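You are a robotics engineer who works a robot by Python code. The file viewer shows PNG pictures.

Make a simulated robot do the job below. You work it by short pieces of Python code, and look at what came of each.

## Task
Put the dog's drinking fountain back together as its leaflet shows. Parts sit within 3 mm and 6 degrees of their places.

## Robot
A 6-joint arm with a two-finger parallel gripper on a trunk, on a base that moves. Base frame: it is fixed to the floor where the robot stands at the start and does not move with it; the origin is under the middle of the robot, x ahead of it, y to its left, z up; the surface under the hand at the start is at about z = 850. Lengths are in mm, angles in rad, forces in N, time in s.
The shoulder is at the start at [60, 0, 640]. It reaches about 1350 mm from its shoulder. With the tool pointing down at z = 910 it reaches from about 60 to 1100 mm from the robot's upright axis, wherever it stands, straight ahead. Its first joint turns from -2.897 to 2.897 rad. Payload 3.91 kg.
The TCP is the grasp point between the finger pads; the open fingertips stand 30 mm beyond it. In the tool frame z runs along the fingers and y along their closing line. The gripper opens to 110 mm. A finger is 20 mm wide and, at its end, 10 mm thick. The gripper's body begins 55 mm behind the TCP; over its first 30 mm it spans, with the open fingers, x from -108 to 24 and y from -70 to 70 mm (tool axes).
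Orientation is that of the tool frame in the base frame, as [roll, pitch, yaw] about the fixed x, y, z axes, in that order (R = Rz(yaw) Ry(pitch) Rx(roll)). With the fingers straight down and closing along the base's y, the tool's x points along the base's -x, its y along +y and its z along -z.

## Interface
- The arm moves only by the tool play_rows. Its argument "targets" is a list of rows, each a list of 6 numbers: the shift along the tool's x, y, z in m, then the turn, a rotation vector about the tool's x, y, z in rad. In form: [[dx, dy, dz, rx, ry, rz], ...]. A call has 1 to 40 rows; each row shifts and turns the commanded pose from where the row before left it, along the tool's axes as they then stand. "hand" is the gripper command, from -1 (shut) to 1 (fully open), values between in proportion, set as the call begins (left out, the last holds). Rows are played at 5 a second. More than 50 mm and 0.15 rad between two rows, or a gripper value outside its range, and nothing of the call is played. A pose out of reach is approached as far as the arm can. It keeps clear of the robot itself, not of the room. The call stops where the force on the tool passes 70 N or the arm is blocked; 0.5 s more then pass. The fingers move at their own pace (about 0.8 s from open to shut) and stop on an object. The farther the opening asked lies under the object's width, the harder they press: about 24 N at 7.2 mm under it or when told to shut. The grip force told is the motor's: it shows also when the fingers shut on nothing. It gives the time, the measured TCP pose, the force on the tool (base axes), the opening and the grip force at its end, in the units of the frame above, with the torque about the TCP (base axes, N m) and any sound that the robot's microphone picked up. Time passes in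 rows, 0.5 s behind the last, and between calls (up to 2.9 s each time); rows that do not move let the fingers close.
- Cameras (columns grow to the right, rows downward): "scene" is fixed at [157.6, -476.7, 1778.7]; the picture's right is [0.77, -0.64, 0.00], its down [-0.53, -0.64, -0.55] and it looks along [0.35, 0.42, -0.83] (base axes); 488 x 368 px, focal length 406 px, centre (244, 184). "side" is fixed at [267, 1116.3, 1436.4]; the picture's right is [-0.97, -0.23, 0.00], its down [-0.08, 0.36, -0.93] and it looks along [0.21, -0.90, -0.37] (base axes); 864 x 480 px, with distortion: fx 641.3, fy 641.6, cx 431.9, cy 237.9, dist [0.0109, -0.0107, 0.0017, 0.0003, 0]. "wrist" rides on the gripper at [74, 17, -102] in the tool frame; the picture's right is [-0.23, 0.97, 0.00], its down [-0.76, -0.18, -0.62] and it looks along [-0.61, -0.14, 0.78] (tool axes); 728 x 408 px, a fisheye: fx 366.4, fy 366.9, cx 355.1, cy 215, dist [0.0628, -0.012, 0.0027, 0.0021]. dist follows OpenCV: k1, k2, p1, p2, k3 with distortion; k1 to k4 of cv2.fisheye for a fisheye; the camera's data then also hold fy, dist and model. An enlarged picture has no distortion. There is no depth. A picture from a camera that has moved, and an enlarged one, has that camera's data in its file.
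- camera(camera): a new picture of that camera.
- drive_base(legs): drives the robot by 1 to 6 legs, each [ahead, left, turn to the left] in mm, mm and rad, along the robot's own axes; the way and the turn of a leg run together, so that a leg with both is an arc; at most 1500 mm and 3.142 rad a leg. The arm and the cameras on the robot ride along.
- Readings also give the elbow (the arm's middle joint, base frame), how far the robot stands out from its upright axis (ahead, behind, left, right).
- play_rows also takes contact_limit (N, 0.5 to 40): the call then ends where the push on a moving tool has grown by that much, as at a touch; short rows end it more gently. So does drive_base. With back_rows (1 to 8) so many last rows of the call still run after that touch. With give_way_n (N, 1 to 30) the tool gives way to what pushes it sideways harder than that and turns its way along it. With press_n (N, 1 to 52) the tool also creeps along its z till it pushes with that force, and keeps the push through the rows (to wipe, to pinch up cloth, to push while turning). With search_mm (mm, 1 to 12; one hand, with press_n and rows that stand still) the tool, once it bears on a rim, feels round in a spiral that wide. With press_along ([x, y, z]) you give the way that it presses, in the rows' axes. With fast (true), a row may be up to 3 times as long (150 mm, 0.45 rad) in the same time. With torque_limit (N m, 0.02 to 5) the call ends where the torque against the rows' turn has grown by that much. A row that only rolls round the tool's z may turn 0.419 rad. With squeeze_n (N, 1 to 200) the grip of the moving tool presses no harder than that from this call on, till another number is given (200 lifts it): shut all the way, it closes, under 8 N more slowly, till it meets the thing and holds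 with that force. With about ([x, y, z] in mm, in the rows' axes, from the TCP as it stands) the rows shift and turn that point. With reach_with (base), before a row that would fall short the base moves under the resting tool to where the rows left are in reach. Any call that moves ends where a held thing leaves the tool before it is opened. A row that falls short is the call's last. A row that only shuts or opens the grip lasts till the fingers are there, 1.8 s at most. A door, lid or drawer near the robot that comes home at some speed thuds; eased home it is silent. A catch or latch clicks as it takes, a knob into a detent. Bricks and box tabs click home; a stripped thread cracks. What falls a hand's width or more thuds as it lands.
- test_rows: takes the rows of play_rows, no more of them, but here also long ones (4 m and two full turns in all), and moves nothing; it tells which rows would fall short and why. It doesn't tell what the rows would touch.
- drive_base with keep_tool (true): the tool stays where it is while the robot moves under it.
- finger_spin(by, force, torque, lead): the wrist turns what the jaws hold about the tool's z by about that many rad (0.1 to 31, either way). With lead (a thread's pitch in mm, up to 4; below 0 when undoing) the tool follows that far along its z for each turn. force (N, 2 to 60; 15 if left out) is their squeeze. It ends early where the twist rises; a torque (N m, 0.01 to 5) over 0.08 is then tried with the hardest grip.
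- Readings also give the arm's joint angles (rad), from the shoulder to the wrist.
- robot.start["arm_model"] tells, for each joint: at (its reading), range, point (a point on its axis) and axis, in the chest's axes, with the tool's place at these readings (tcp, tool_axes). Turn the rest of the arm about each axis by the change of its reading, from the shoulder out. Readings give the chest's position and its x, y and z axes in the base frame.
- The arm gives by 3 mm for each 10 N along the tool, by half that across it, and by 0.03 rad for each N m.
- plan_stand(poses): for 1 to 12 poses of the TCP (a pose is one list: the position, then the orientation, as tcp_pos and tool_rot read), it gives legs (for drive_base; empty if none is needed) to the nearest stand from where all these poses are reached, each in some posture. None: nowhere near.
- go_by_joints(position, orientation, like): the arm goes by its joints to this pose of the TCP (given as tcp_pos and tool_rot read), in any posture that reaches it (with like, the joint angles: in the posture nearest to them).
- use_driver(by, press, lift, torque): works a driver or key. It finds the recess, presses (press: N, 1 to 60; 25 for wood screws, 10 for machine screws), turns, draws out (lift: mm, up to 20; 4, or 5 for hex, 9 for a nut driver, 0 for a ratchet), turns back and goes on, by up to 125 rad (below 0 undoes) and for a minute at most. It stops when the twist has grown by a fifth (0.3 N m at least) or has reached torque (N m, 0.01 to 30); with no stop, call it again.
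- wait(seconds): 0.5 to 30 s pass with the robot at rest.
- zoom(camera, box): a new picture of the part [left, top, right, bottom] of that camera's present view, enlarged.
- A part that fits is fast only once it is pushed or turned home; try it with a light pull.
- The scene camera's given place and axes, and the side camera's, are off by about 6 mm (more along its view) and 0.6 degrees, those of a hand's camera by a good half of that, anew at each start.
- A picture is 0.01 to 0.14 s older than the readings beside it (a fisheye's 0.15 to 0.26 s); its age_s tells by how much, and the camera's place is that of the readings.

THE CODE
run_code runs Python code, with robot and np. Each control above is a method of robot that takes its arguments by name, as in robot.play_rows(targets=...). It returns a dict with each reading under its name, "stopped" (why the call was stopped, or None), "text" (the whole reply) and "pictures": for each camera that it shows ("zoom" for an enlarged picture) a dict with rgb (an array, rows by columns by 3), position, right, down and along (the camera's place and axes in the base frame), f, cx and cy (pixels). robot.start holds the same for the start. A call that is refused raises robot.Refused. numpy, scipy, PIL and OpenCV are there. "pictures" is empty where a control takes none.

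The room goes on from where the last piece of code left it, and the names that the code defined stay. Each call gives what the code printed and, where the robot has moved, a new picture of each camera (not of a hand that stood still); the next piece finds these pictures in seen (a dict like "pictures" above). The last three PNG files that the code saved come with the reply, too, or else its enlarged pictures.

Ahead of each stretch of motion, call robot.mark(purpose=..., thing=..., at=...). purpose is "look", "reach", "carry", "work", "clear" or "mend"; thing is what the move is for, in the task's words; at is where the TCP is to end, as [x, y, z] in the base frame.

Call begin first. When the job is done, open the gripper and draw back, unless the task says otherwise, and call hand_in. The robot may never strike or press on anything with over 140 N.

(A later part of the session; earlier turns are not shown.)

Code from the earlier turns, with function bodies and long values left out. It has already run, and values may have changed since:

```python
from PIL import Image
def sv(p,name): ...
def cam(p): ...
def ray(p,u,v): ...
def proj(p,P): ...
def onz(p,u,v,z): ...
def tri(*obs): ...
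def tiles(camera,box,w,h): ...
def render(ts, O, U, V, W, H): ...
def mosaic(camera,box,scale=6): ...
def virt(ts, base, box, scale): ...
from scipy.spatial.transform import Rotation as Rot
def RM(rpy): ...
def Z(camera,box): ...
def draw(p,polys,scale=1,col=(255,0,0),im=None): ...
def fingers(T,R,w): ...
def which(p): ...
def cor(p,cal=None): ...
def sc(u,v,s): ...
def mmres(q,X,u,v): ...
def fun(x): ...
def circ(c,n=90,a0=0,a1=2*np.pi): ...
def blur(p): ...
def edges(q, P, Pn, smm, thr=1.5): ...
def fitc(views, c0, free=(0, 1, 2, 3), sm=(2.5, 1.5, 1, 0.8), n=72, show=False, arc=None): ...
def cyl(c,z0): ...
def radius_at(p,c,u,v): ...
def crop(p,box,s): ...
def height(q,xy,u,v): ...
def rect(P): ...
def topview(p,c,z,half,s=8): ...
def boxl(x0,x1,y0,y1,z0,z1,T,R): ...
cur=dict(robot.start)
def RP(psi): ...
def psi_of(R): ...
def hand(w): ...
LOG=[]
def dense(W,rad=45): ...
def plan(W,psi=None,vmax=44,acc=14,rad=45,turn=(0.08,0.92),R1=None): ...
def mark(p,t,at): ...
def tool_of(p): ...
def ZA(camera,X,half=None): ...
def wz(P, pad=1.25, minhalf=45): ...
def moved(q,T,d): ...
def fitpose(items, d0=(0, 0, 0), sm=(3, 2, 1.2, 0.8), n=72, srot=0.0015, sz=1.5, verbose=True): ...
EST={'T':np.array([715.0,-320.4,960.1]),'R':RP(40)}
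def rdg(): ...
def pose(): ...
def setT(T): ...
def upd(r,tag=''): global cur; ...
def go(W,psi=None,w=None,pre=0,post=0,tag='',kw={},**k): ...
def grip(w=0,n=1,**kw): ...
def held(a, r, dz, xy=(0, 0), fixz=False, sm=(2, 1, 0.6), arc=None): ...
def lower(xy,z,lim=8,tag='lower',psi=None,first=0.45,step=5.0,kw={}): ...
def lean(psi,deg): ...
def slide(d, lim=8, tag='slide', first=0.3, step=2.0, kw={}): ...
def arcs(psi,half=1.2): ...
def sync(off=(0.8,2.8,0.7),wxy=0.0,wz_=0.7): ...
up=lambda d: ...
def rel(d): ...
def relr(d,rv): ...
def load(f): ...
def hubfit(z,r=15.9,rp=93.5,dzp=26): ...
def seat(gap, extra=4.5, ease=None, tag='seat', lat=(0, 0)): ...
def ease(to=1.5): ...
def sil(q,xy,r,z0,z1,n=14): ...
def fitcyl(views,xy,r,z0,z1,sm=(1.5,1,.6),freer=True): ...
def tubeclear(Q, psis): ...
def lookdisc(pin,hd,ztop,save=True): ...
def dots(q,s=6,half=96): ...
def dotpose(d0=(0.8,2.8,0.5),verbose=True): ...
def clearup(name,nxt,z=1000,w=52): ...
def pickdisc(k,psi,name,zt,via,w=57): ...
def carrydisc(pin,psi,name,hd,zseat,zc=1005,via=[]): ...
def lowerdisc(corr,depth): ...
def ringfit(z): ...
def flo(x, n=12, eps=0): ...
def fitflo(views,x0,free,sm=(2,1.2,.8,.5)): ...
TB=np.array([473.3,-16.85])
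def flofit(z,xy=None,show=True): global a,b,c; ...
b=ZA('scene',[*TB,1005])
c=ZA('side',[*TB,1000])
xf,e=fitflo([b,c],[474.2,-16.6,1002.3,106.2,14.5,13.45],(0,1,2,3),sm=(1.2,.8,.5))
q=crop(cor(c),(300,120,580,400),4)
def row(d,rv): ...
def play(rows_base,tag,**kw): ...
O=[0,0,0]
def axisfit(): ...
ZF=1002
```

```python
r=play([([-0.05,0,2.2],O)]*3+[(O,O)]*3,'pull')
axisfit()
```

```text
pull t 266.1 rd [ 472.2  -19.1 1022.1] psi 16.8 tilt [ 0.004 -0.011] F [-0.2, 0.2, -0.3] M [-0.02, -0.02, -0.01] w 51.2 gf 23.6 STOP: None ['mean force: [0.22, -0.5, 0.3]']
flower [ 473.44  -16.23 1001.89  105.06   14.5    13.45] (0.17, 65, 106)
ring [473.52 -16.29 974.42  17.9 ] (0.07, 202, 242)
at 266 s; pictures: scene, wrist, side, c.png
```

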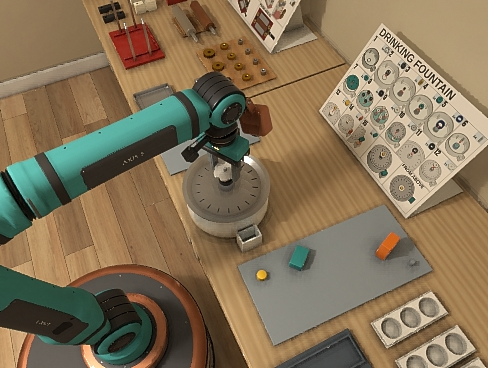

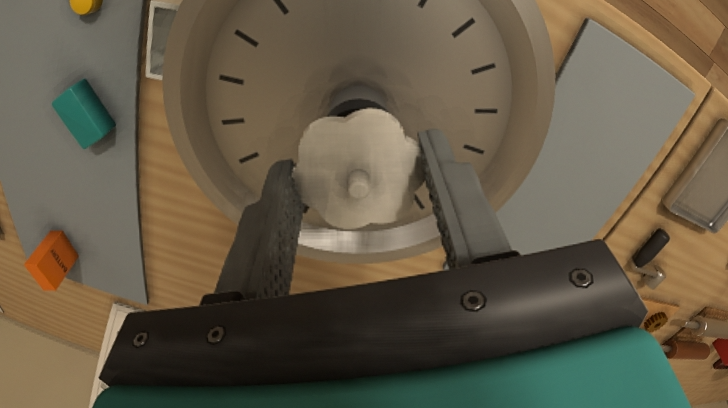

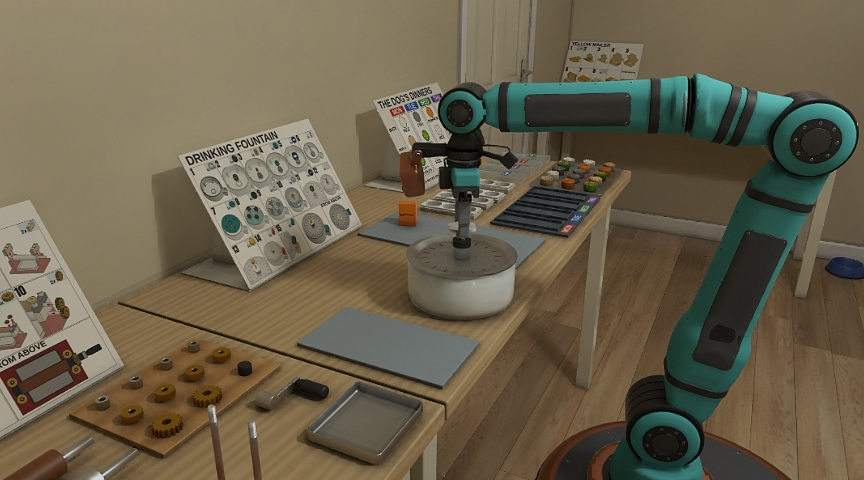

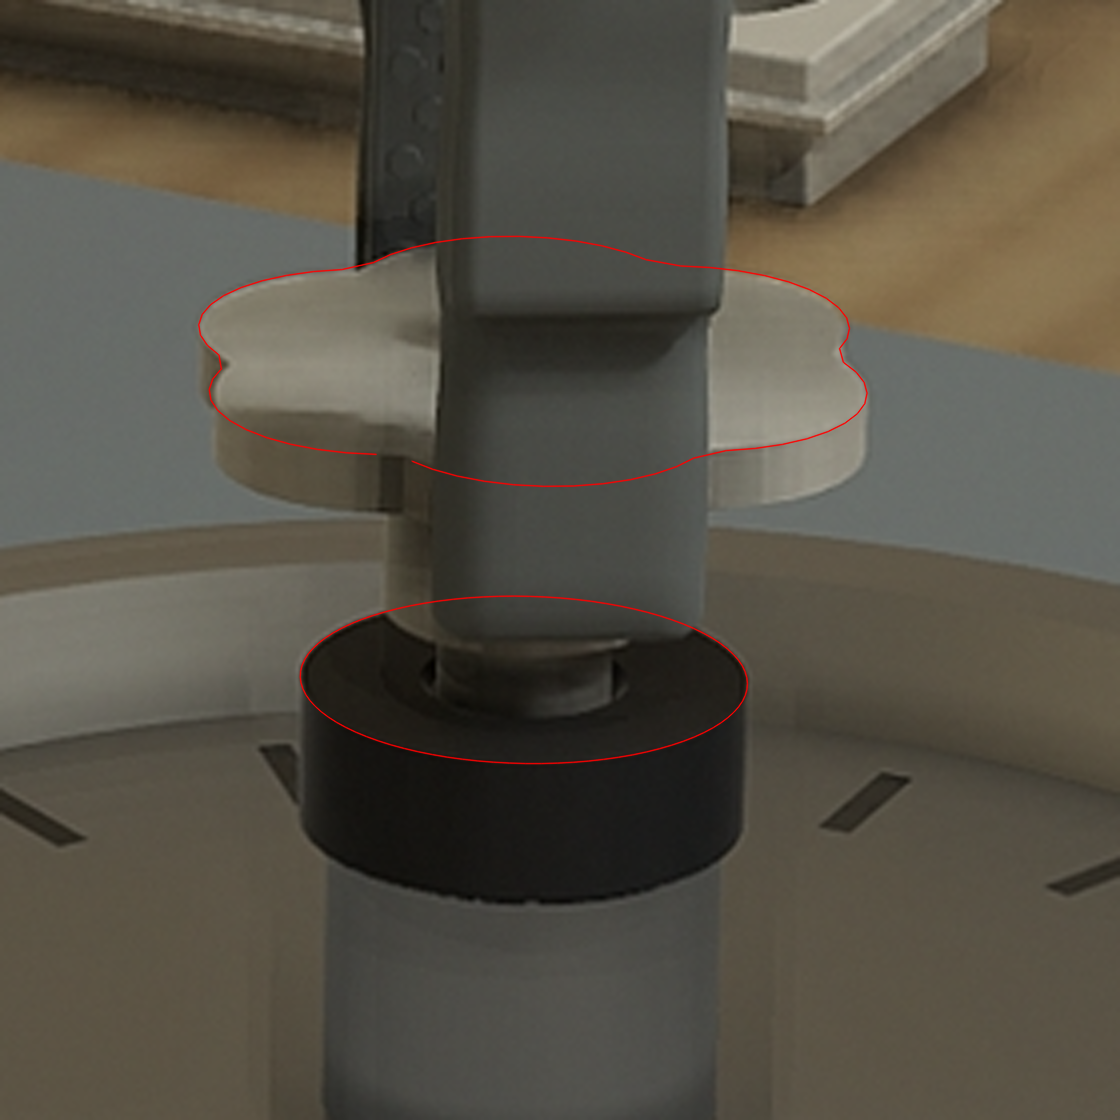

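```python
r=play([([0,-0.1,0.75],O)]*2+[(O,O)]*3,'pull')
axisfit()
```

```text
pull t 267.2 rd [ 472.1  -18.8 1024.3] psi 16.8 tilt [ 0.004 -0.009] F [-0.1, 0.5, 0.2] M [-0.02, -0.01, 0.0] w 51.2 gf 24.1 STOP: None ['mean force: [0.23, 0.0, -0.47]']
flower [ 472.9   -16.5  1002.71  105.13   14.5    13.45] (0.19, 72, 107)
ring [472.97 -16.55 975.28  17.9 ] (0.08, 193, 237)
at 267 s; pictures: scene, wrist, side, c.png
```

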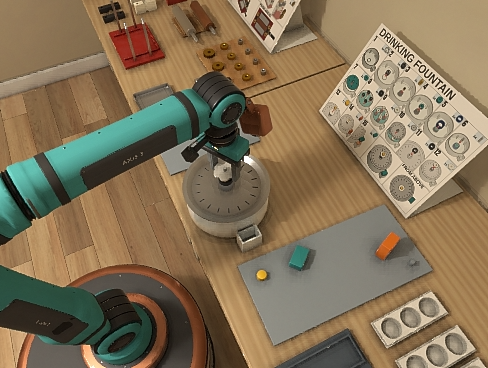

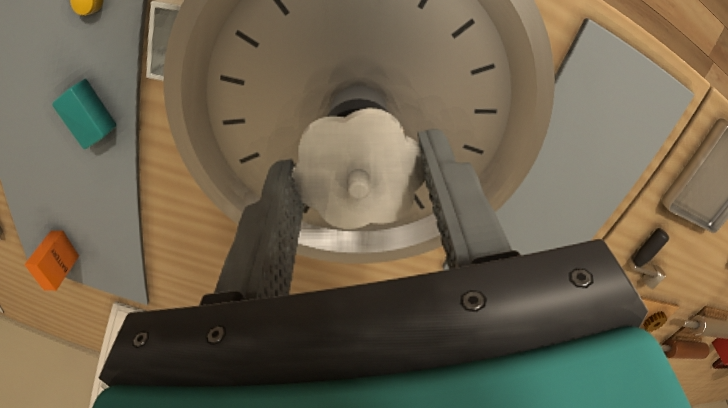

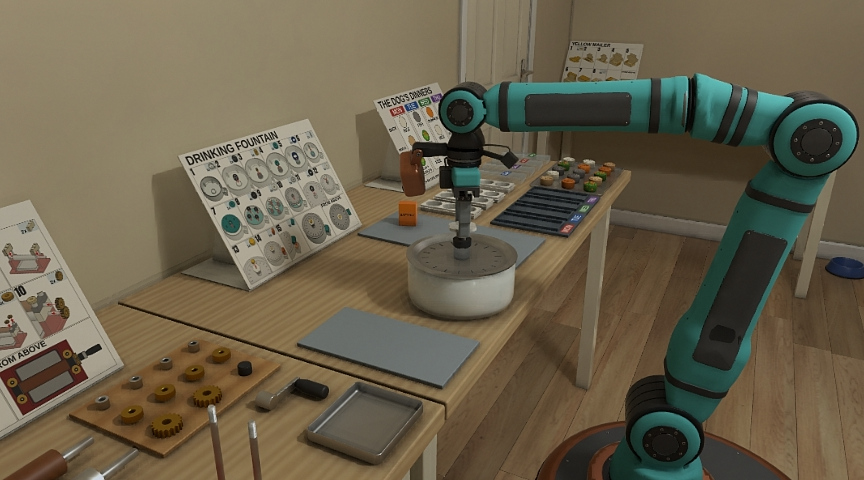

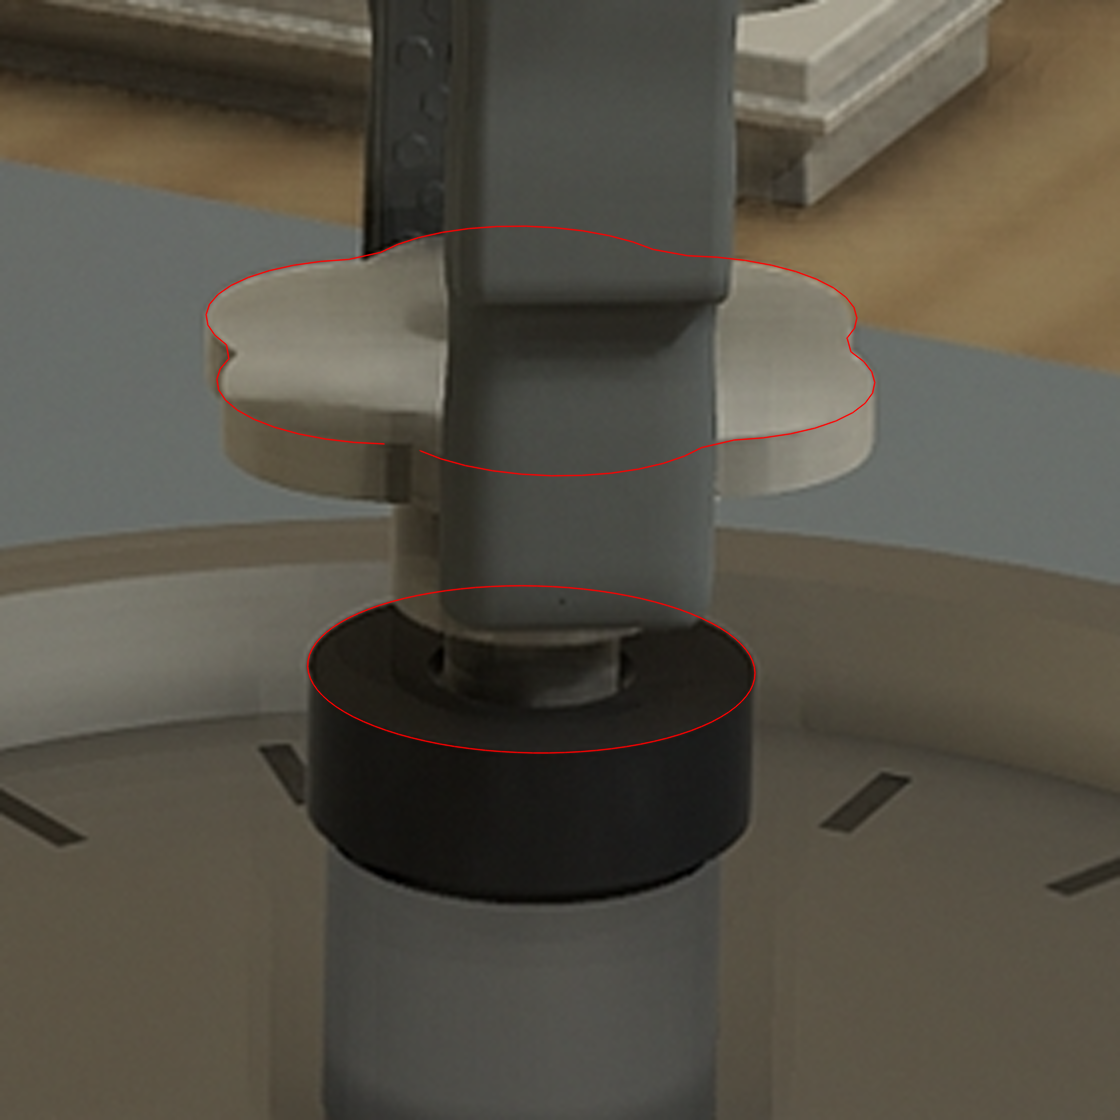

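```python
def lidz():
    b=ZA('scene',[*TB,950]); c=ZA('side',[*TB,950])
    p,e=fitc([b,c],[473.7,-17,945.6,108.2],free=(0,1,2),sm=(3,2,1,.6),n=160); print('lid rim',p.round(2),e); return p
lidz()
r=play([([0.1,-0.05,1.6],O)]*4+[(O,O)]*3,'lift')
ZF=1008.5; axisfit(); lidz()
```

```text
lid rim [473.88 -17.28 945.47 108.2 ] (0.2, 109, 175)
lift t 268.7 rd [ 472.6  -19.  1027.8] psi 16.8 tilt [ 0.004 -0.009] F [0.1, 0.5, -3.7] M [-0.02, 0.0, 0.0] w 51.2 gf 24.0 STOP: None ['mean force: [-0.05, -0.2, -3.65]']
flower [ 473.89  -16.99 1007.39  105.35   14.5    13.45] (0.17, 73, 106)
ring [473.84 -17.03 979.99  17.9 ] (0.1, 203, 245)
lid rim [473.57 -16.93 946.42 108.2 ] (0.11, 120, 165)
at 269 s; pictures: scene, wrist, side, c.png
```

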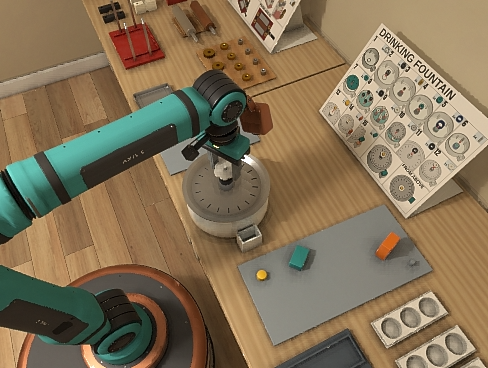

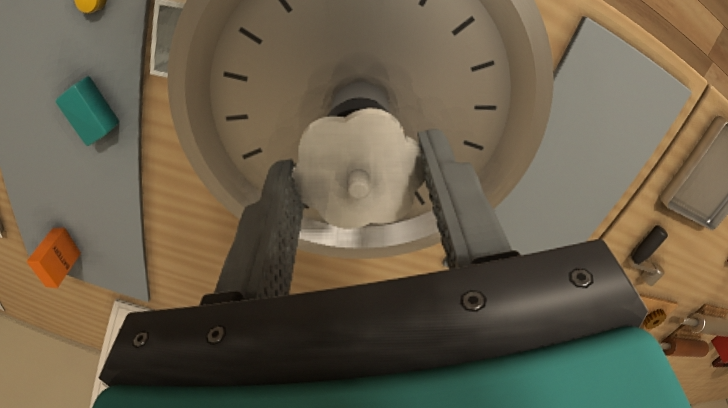

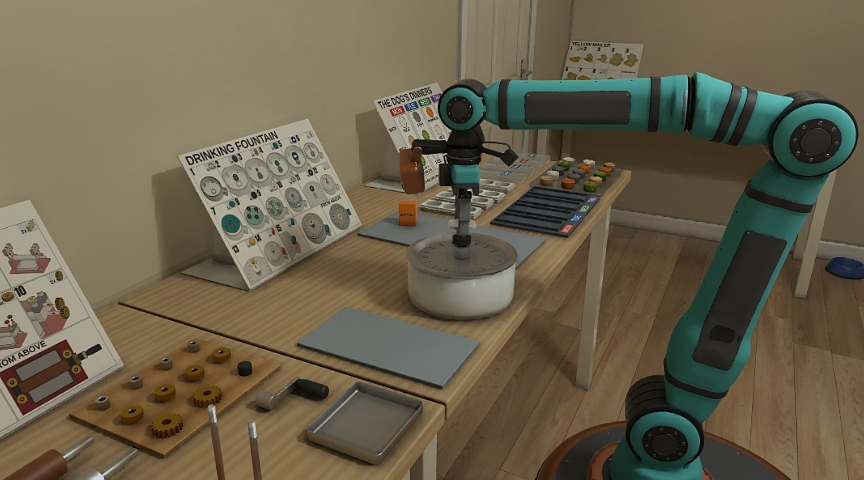

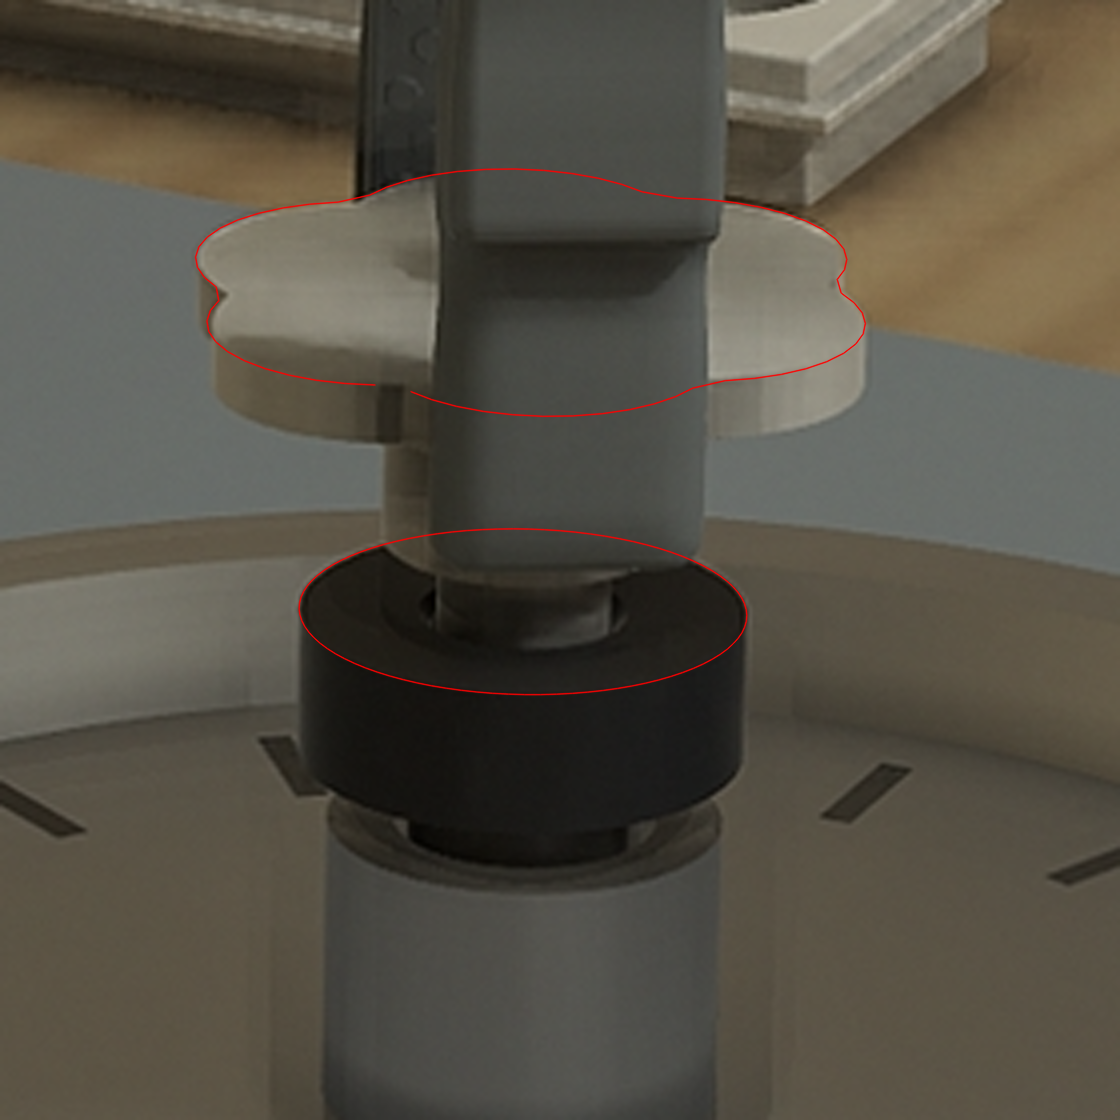

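```python
r=play([([-0.1,0.04,-2.1],O)]*4+[(O,O)]*2,'down')
ZF=1002; axisfit(); lidz()
grip(61); grip(0)
r=play([([0,0,-2.5],O)]*5+[(O,O)]*2,'hard push')
axisfit()
```

```text
down t 270.0 rd [ 472.3  -20.6 1021.1] psi 16.8 tilt [ 0.006 -0.008] F [0.5, -0.1, 1.3] M [0.0, -0.05, 0.03] w 51.2 gf 23.8 STOP: None ['mean force: [0.19, -0.03, 0.23]']
flower [ 473.12  -17.21 1001.9   105.52   14.5    13.45] (0.15, 78, 109)
ring [473.11 -17.28 974.42  17.9 ] (0.1, 191, 245)
lid rim [473.63 -17.11 945.45 108.2 ] (0.24, 107, 183)
grip t 270.8 rd [ 471.4  -19.2 1021.1] psi 16.8 tilt [ 0.004 -0.009] F [-0.1, -1.0, -0.6] M [0.0, 0.0, 0.0] w 61.0 gf 0.1 STOP: None ['mean force: [0.15, 0.13, 0.4]']
grip t 271.8 rd [ 472.2  -18.9 1020.1] psi 16.8 tilt [ 0.003 -0.009] F [-0.8, -0.2, 0.3] M [0.02, -0.03, -0.01] w 51.3 gf 23.4 STOP: None ['mean force: [-0.15, -0.09, -0.18]']
hard push t 273.4 rd [ 471.3  -18.8 1019. ] psi 16.6 tilt [ 0.006 -0.008] F [1.7, -0.8, 24.4] M [0.01, 0.0, -0.01] w 51.3 gf 23.5 STOP: None ['mean force: [1.53, -0.39, 25.09]']
flower [ 472.55  -16.89 1001.88  105.77   14.5    13.45] (0.17, 71, 105)
ring [472.91 -17.05 974.34  17.9 ] (0.09, 192, 226)
at 273 s; pictures: scene, wrist, side, c.png
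```

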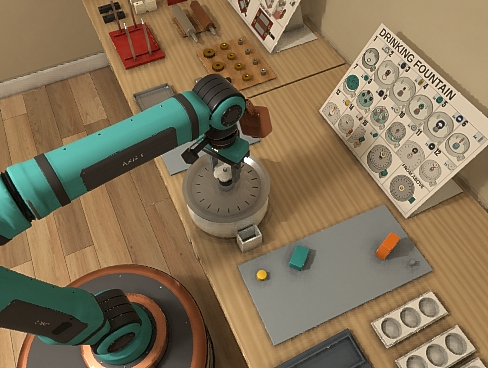

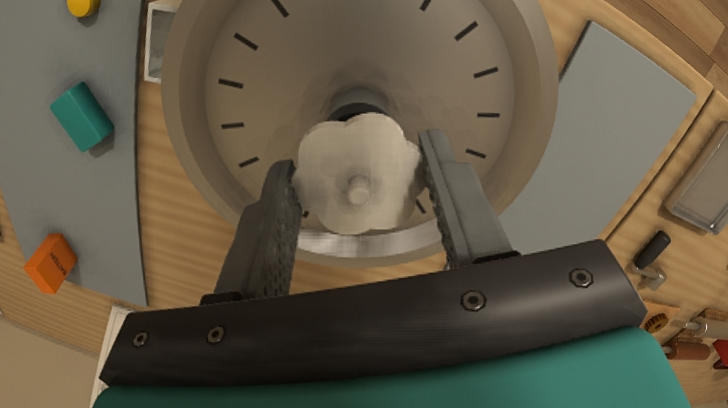

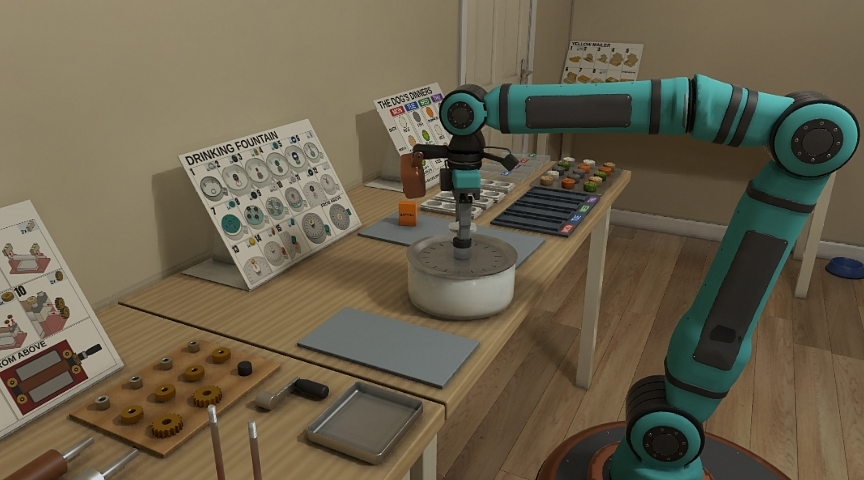

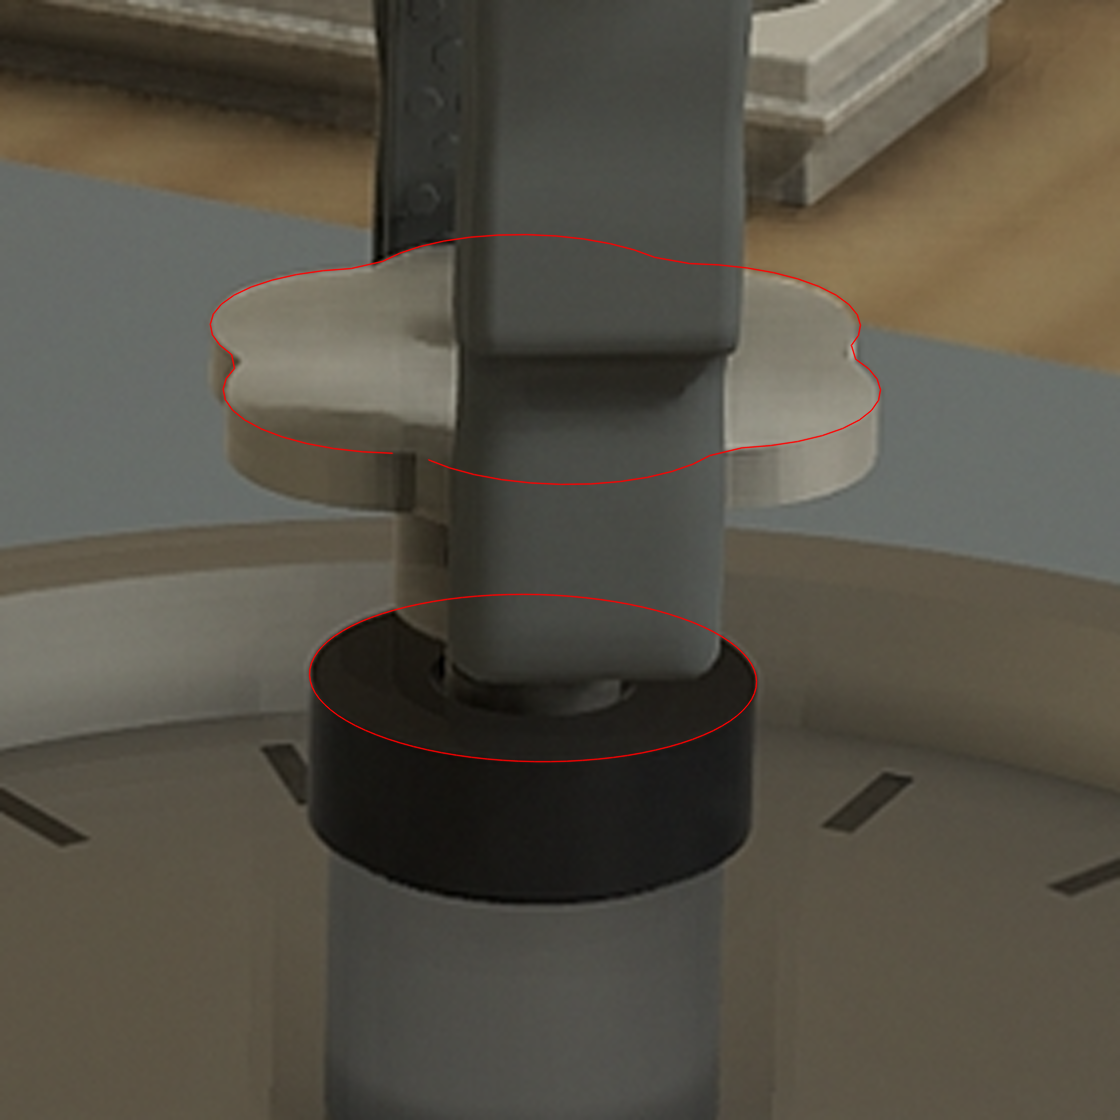

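```python
mark('mend','white flower',[474.0,-16.5,1050])
r=play([([0.15,0.0,2.8],O)]*3+[(O,O)]*2,'ease')
def rock(ang,n=2,dz=28,tag='rock',axis=0,still=2,**kw):
    ax=pose()[1][:,axis]; rv=ax*ang/n; lever=np.array([0,0,dz]); d=np.cross(rv,lever)
    return play([(d,rv)]*n+[(O,O)]*still,tag,**kw)
r=rock(0.014)
axisfit()
```

```text
ease t 274.5 rd [ 472.5  -18.9 1018.1] psi 16.7 tilt [-0.003 -0.007] F [-1.7, 0.5, 3.1] M [0.04, 0.18, -0.01] w 51.3 gf 24.0 STOP: None ['mean force: [-2.26, 0.22, 4.23]']
rock t 275.4 rd [ 472.3  -19.9 1018.3] psi 16.7 tilt [ 0.004 -0.01 ] F [-1.8, 1.8, 3.1] M [0.26, 0.2, 0.02] w 51.3 gf 24.0 STOP: None ['mean force: [-1.96, 1.53, 3.05]']
flower [ 473.72  -16.68 1001.98  106.42   14.5    13.45] (0.16, 70, 107)
ring [473.8  -17.03 974.42  17.9 ] (0.06, 180, 214)
at 275 s; pictures: scene, wrist, side, c.png
```

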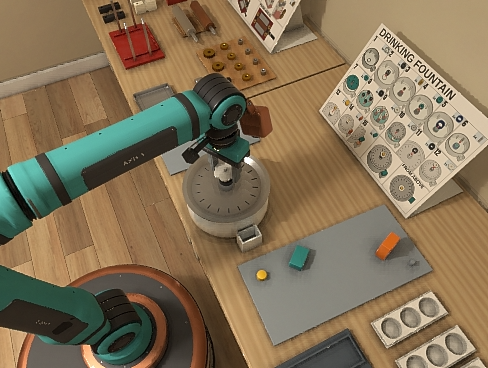

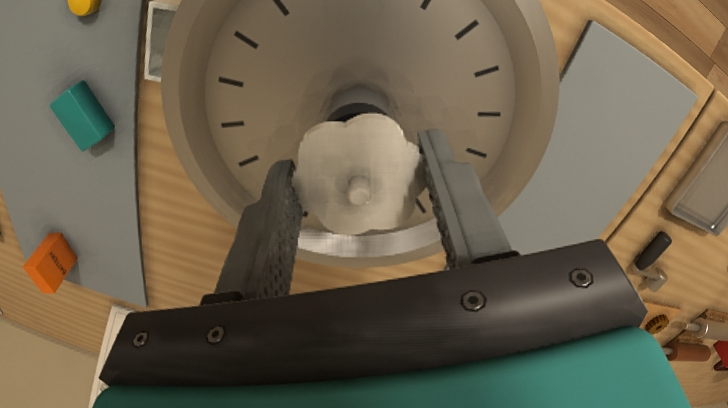

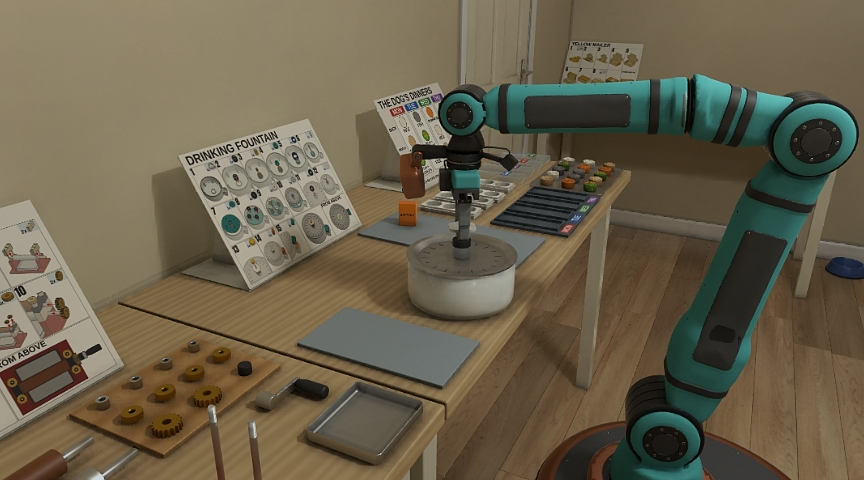

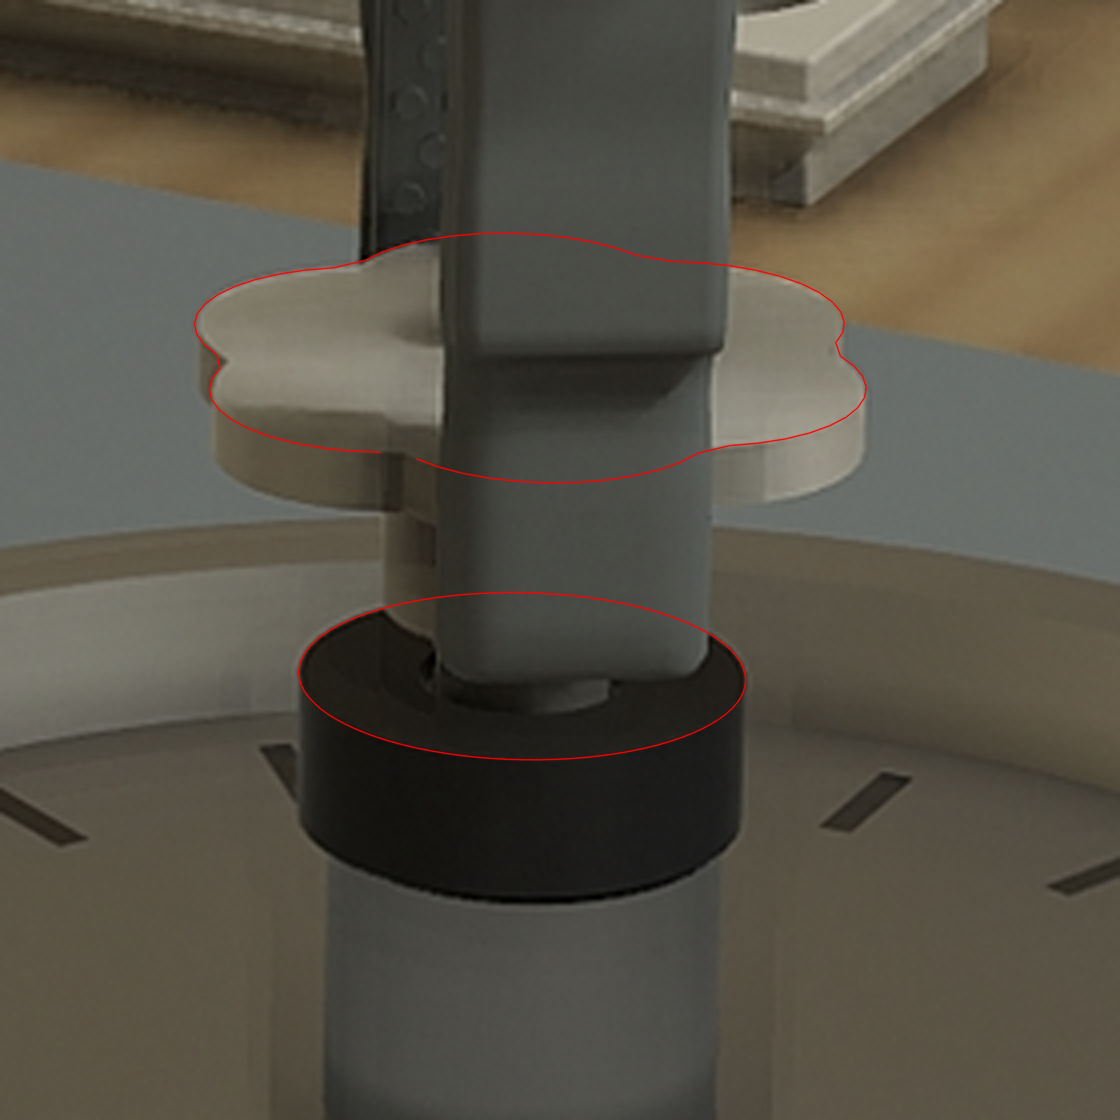

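```python
r=rock(0.016)
axisfit()
```

```text
rock t 276.3 rd [ 472.2  -17.3 1018. ] psi 16.7 tilt [ 0.003 -0.025] F [-3.3, 2.1, 3.2] M [0.35, 0.24, 0.0] w 51.3 gf 24.7 STOP: None ['mean force: [-2.26, 2.11, 3.32]']
flower [ 474.11  -15.7  1002.1   105.71   14.5    13.45] (0.23, 67, 108)
ring [474.05 -15.93 974.55  17.9 ] (0.08, 191, 220)
at 276 s; pictures: scene, wrist, side, c.png
```

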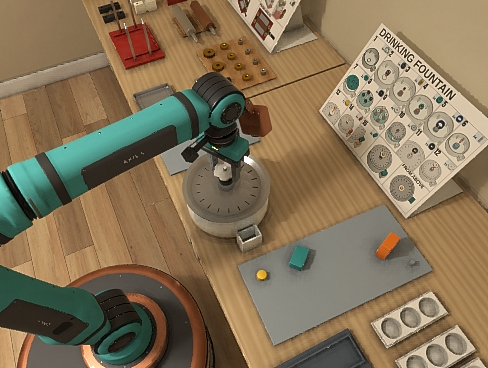

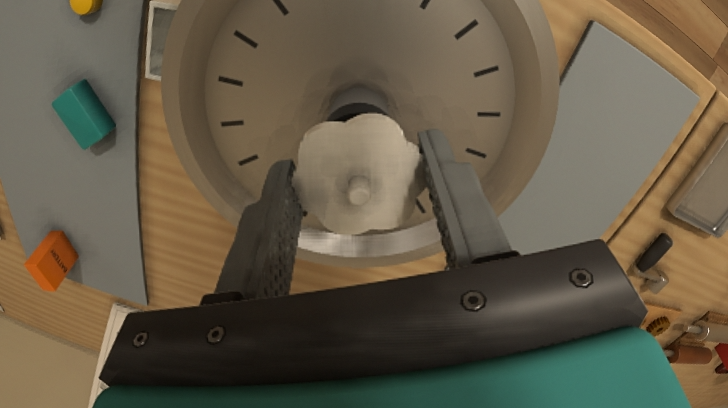

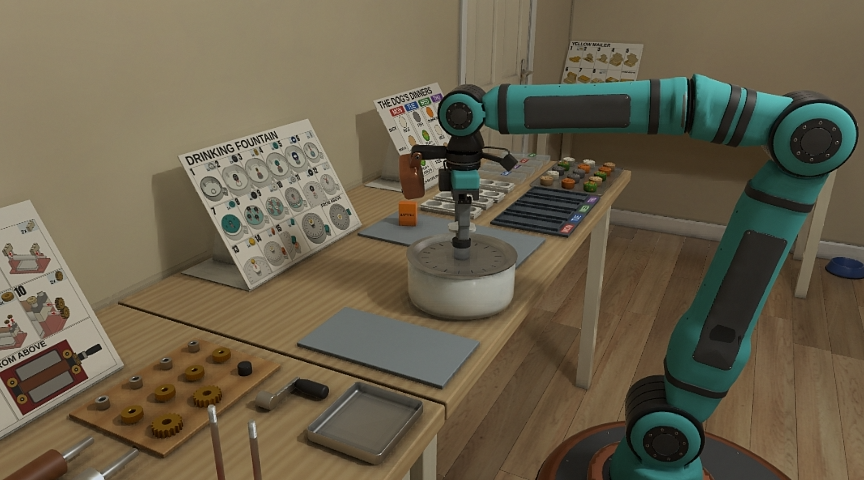

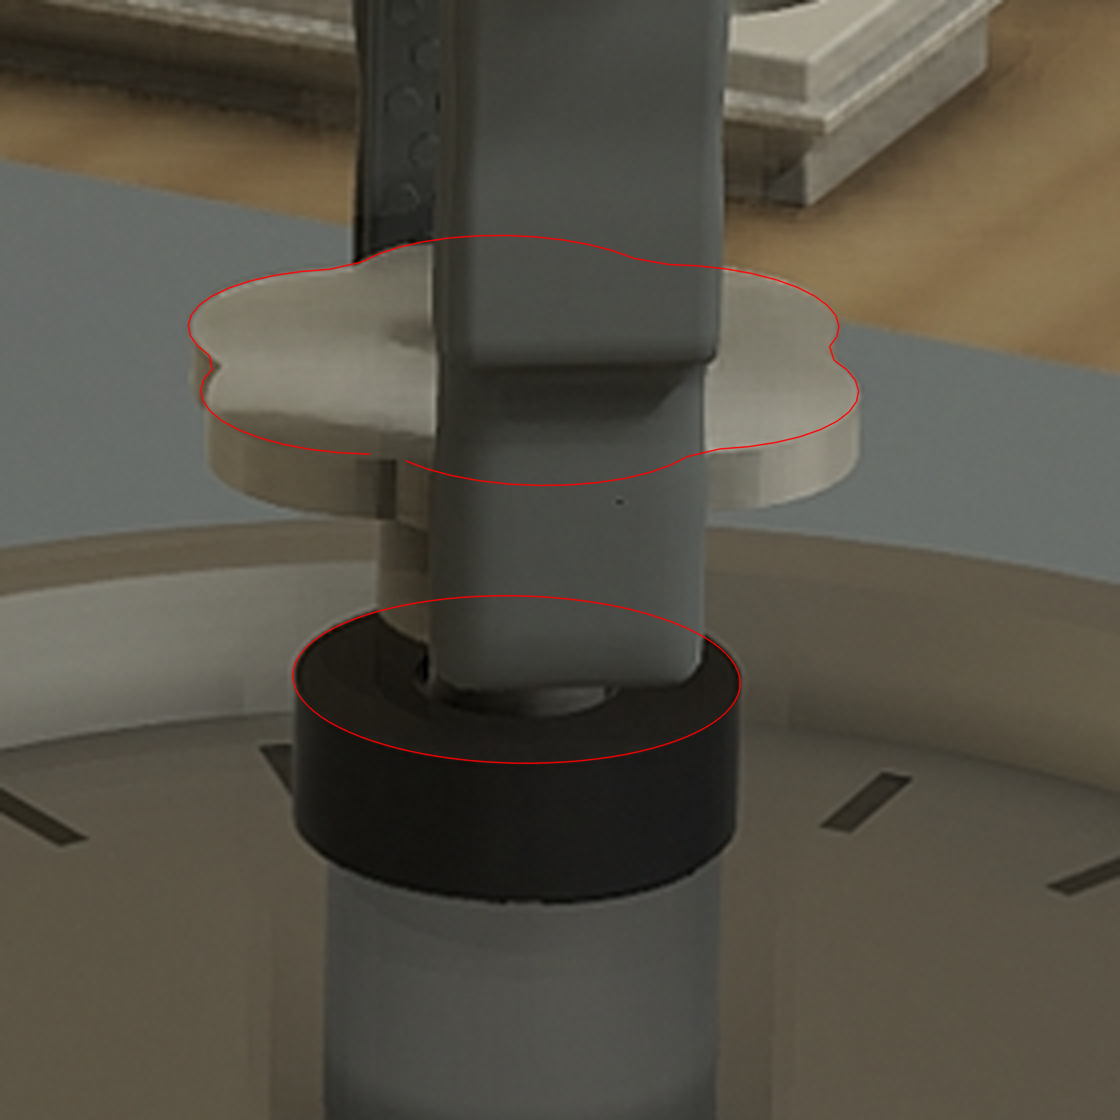

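```python
ax=pose()[1][:,0]; rv=ax*0.008; d=np.cross(rv,[0,0,28])+np.array([0.1,-0.75,-0.3])
r=play([(d,rv)]*2+[(O,O)]*2,'rock')
axisfit(); lidz()
```

```text
rock t 277.2 rd [ 472.9  -18.5 1019.6] psi 16.8 tilt [ 0.008 -0.027] F [-3.1, 5.2, 4.8] M [0.71, 0.24, -0.02] w 51.3 gf 23.7 STOP: None ['mean force: [-2.17, 4.91, 5.25]']
flower [ 474.06  -16.07 1002.07  106.29   14.5    13.45] (0.2, 68, 107)
ring [474.09 -16.65 974.46  17.9 ] (0.07, 180, 213)
lid rim [473.83 -17.38 945.44 108.2 ] (0.21, 109, 177)
at 277 s; pictures: scene, wrist, side, c.png
```

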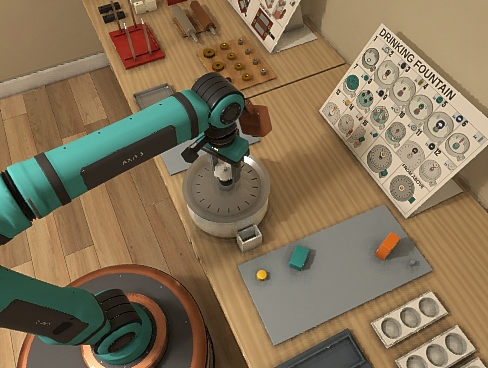

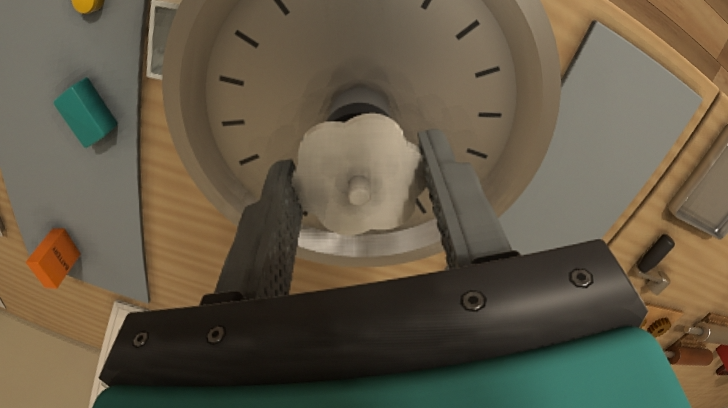

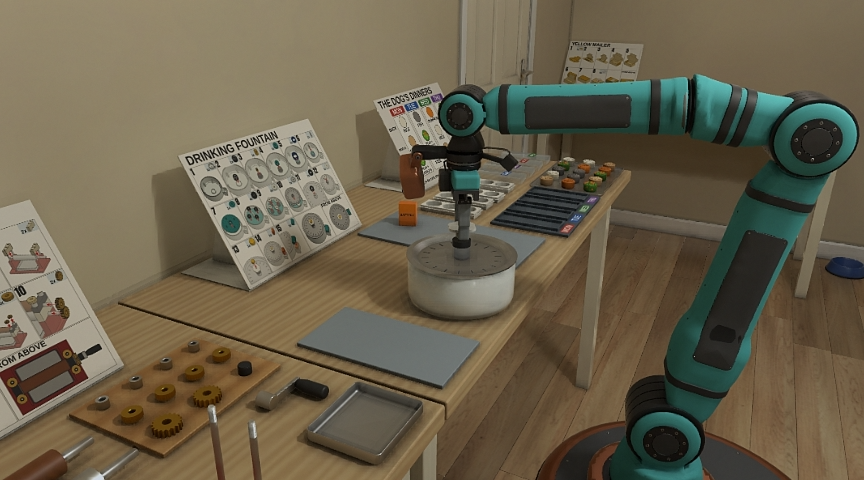

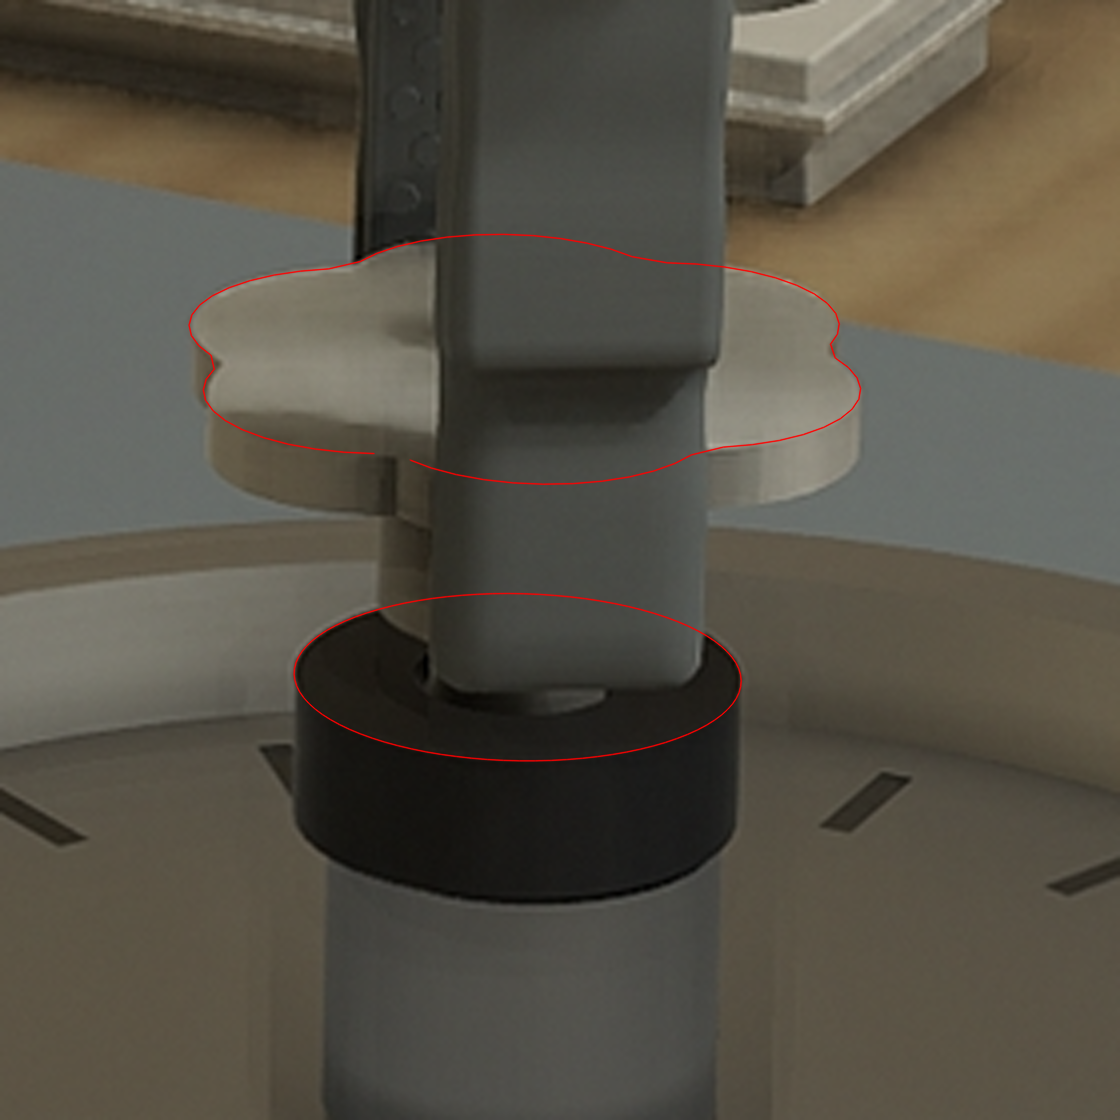

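```python
ax=pose()[1][:,0]; rv=ax*0.004; d=np.cross(rv,[0,0,28])+np.array([0.05,-0.35,1.5])
r=play([(d,rv)]*3+[(O,O)]*2,'rock+pull')
axisfit(); lidz()
```

```text
rock+pull t 278.3 rd [ 472.3  -19.8 1019.2] psi 16.9 tilt [ 0.012 -0.038] F [-2.6, 5.1, -0.6] M [0.67, 0.29, 0.0] w 51.3 gf 24.3 STOP: None ['mean force: [-2.41, 5.5, 0.38]']
flower [ 474.31  -17.51 1002.45  106.34   14.5    13.45] (0.16, 72, 112)
ring [474.37 -17.43 975.09  17.9 ] (0.07, 177, 209)
lid rim [474.18 -17.42 945.45 108.2 ] (0.17, 110, 173)
at 278 s; pictures: scene, wrist, side, c.png
```

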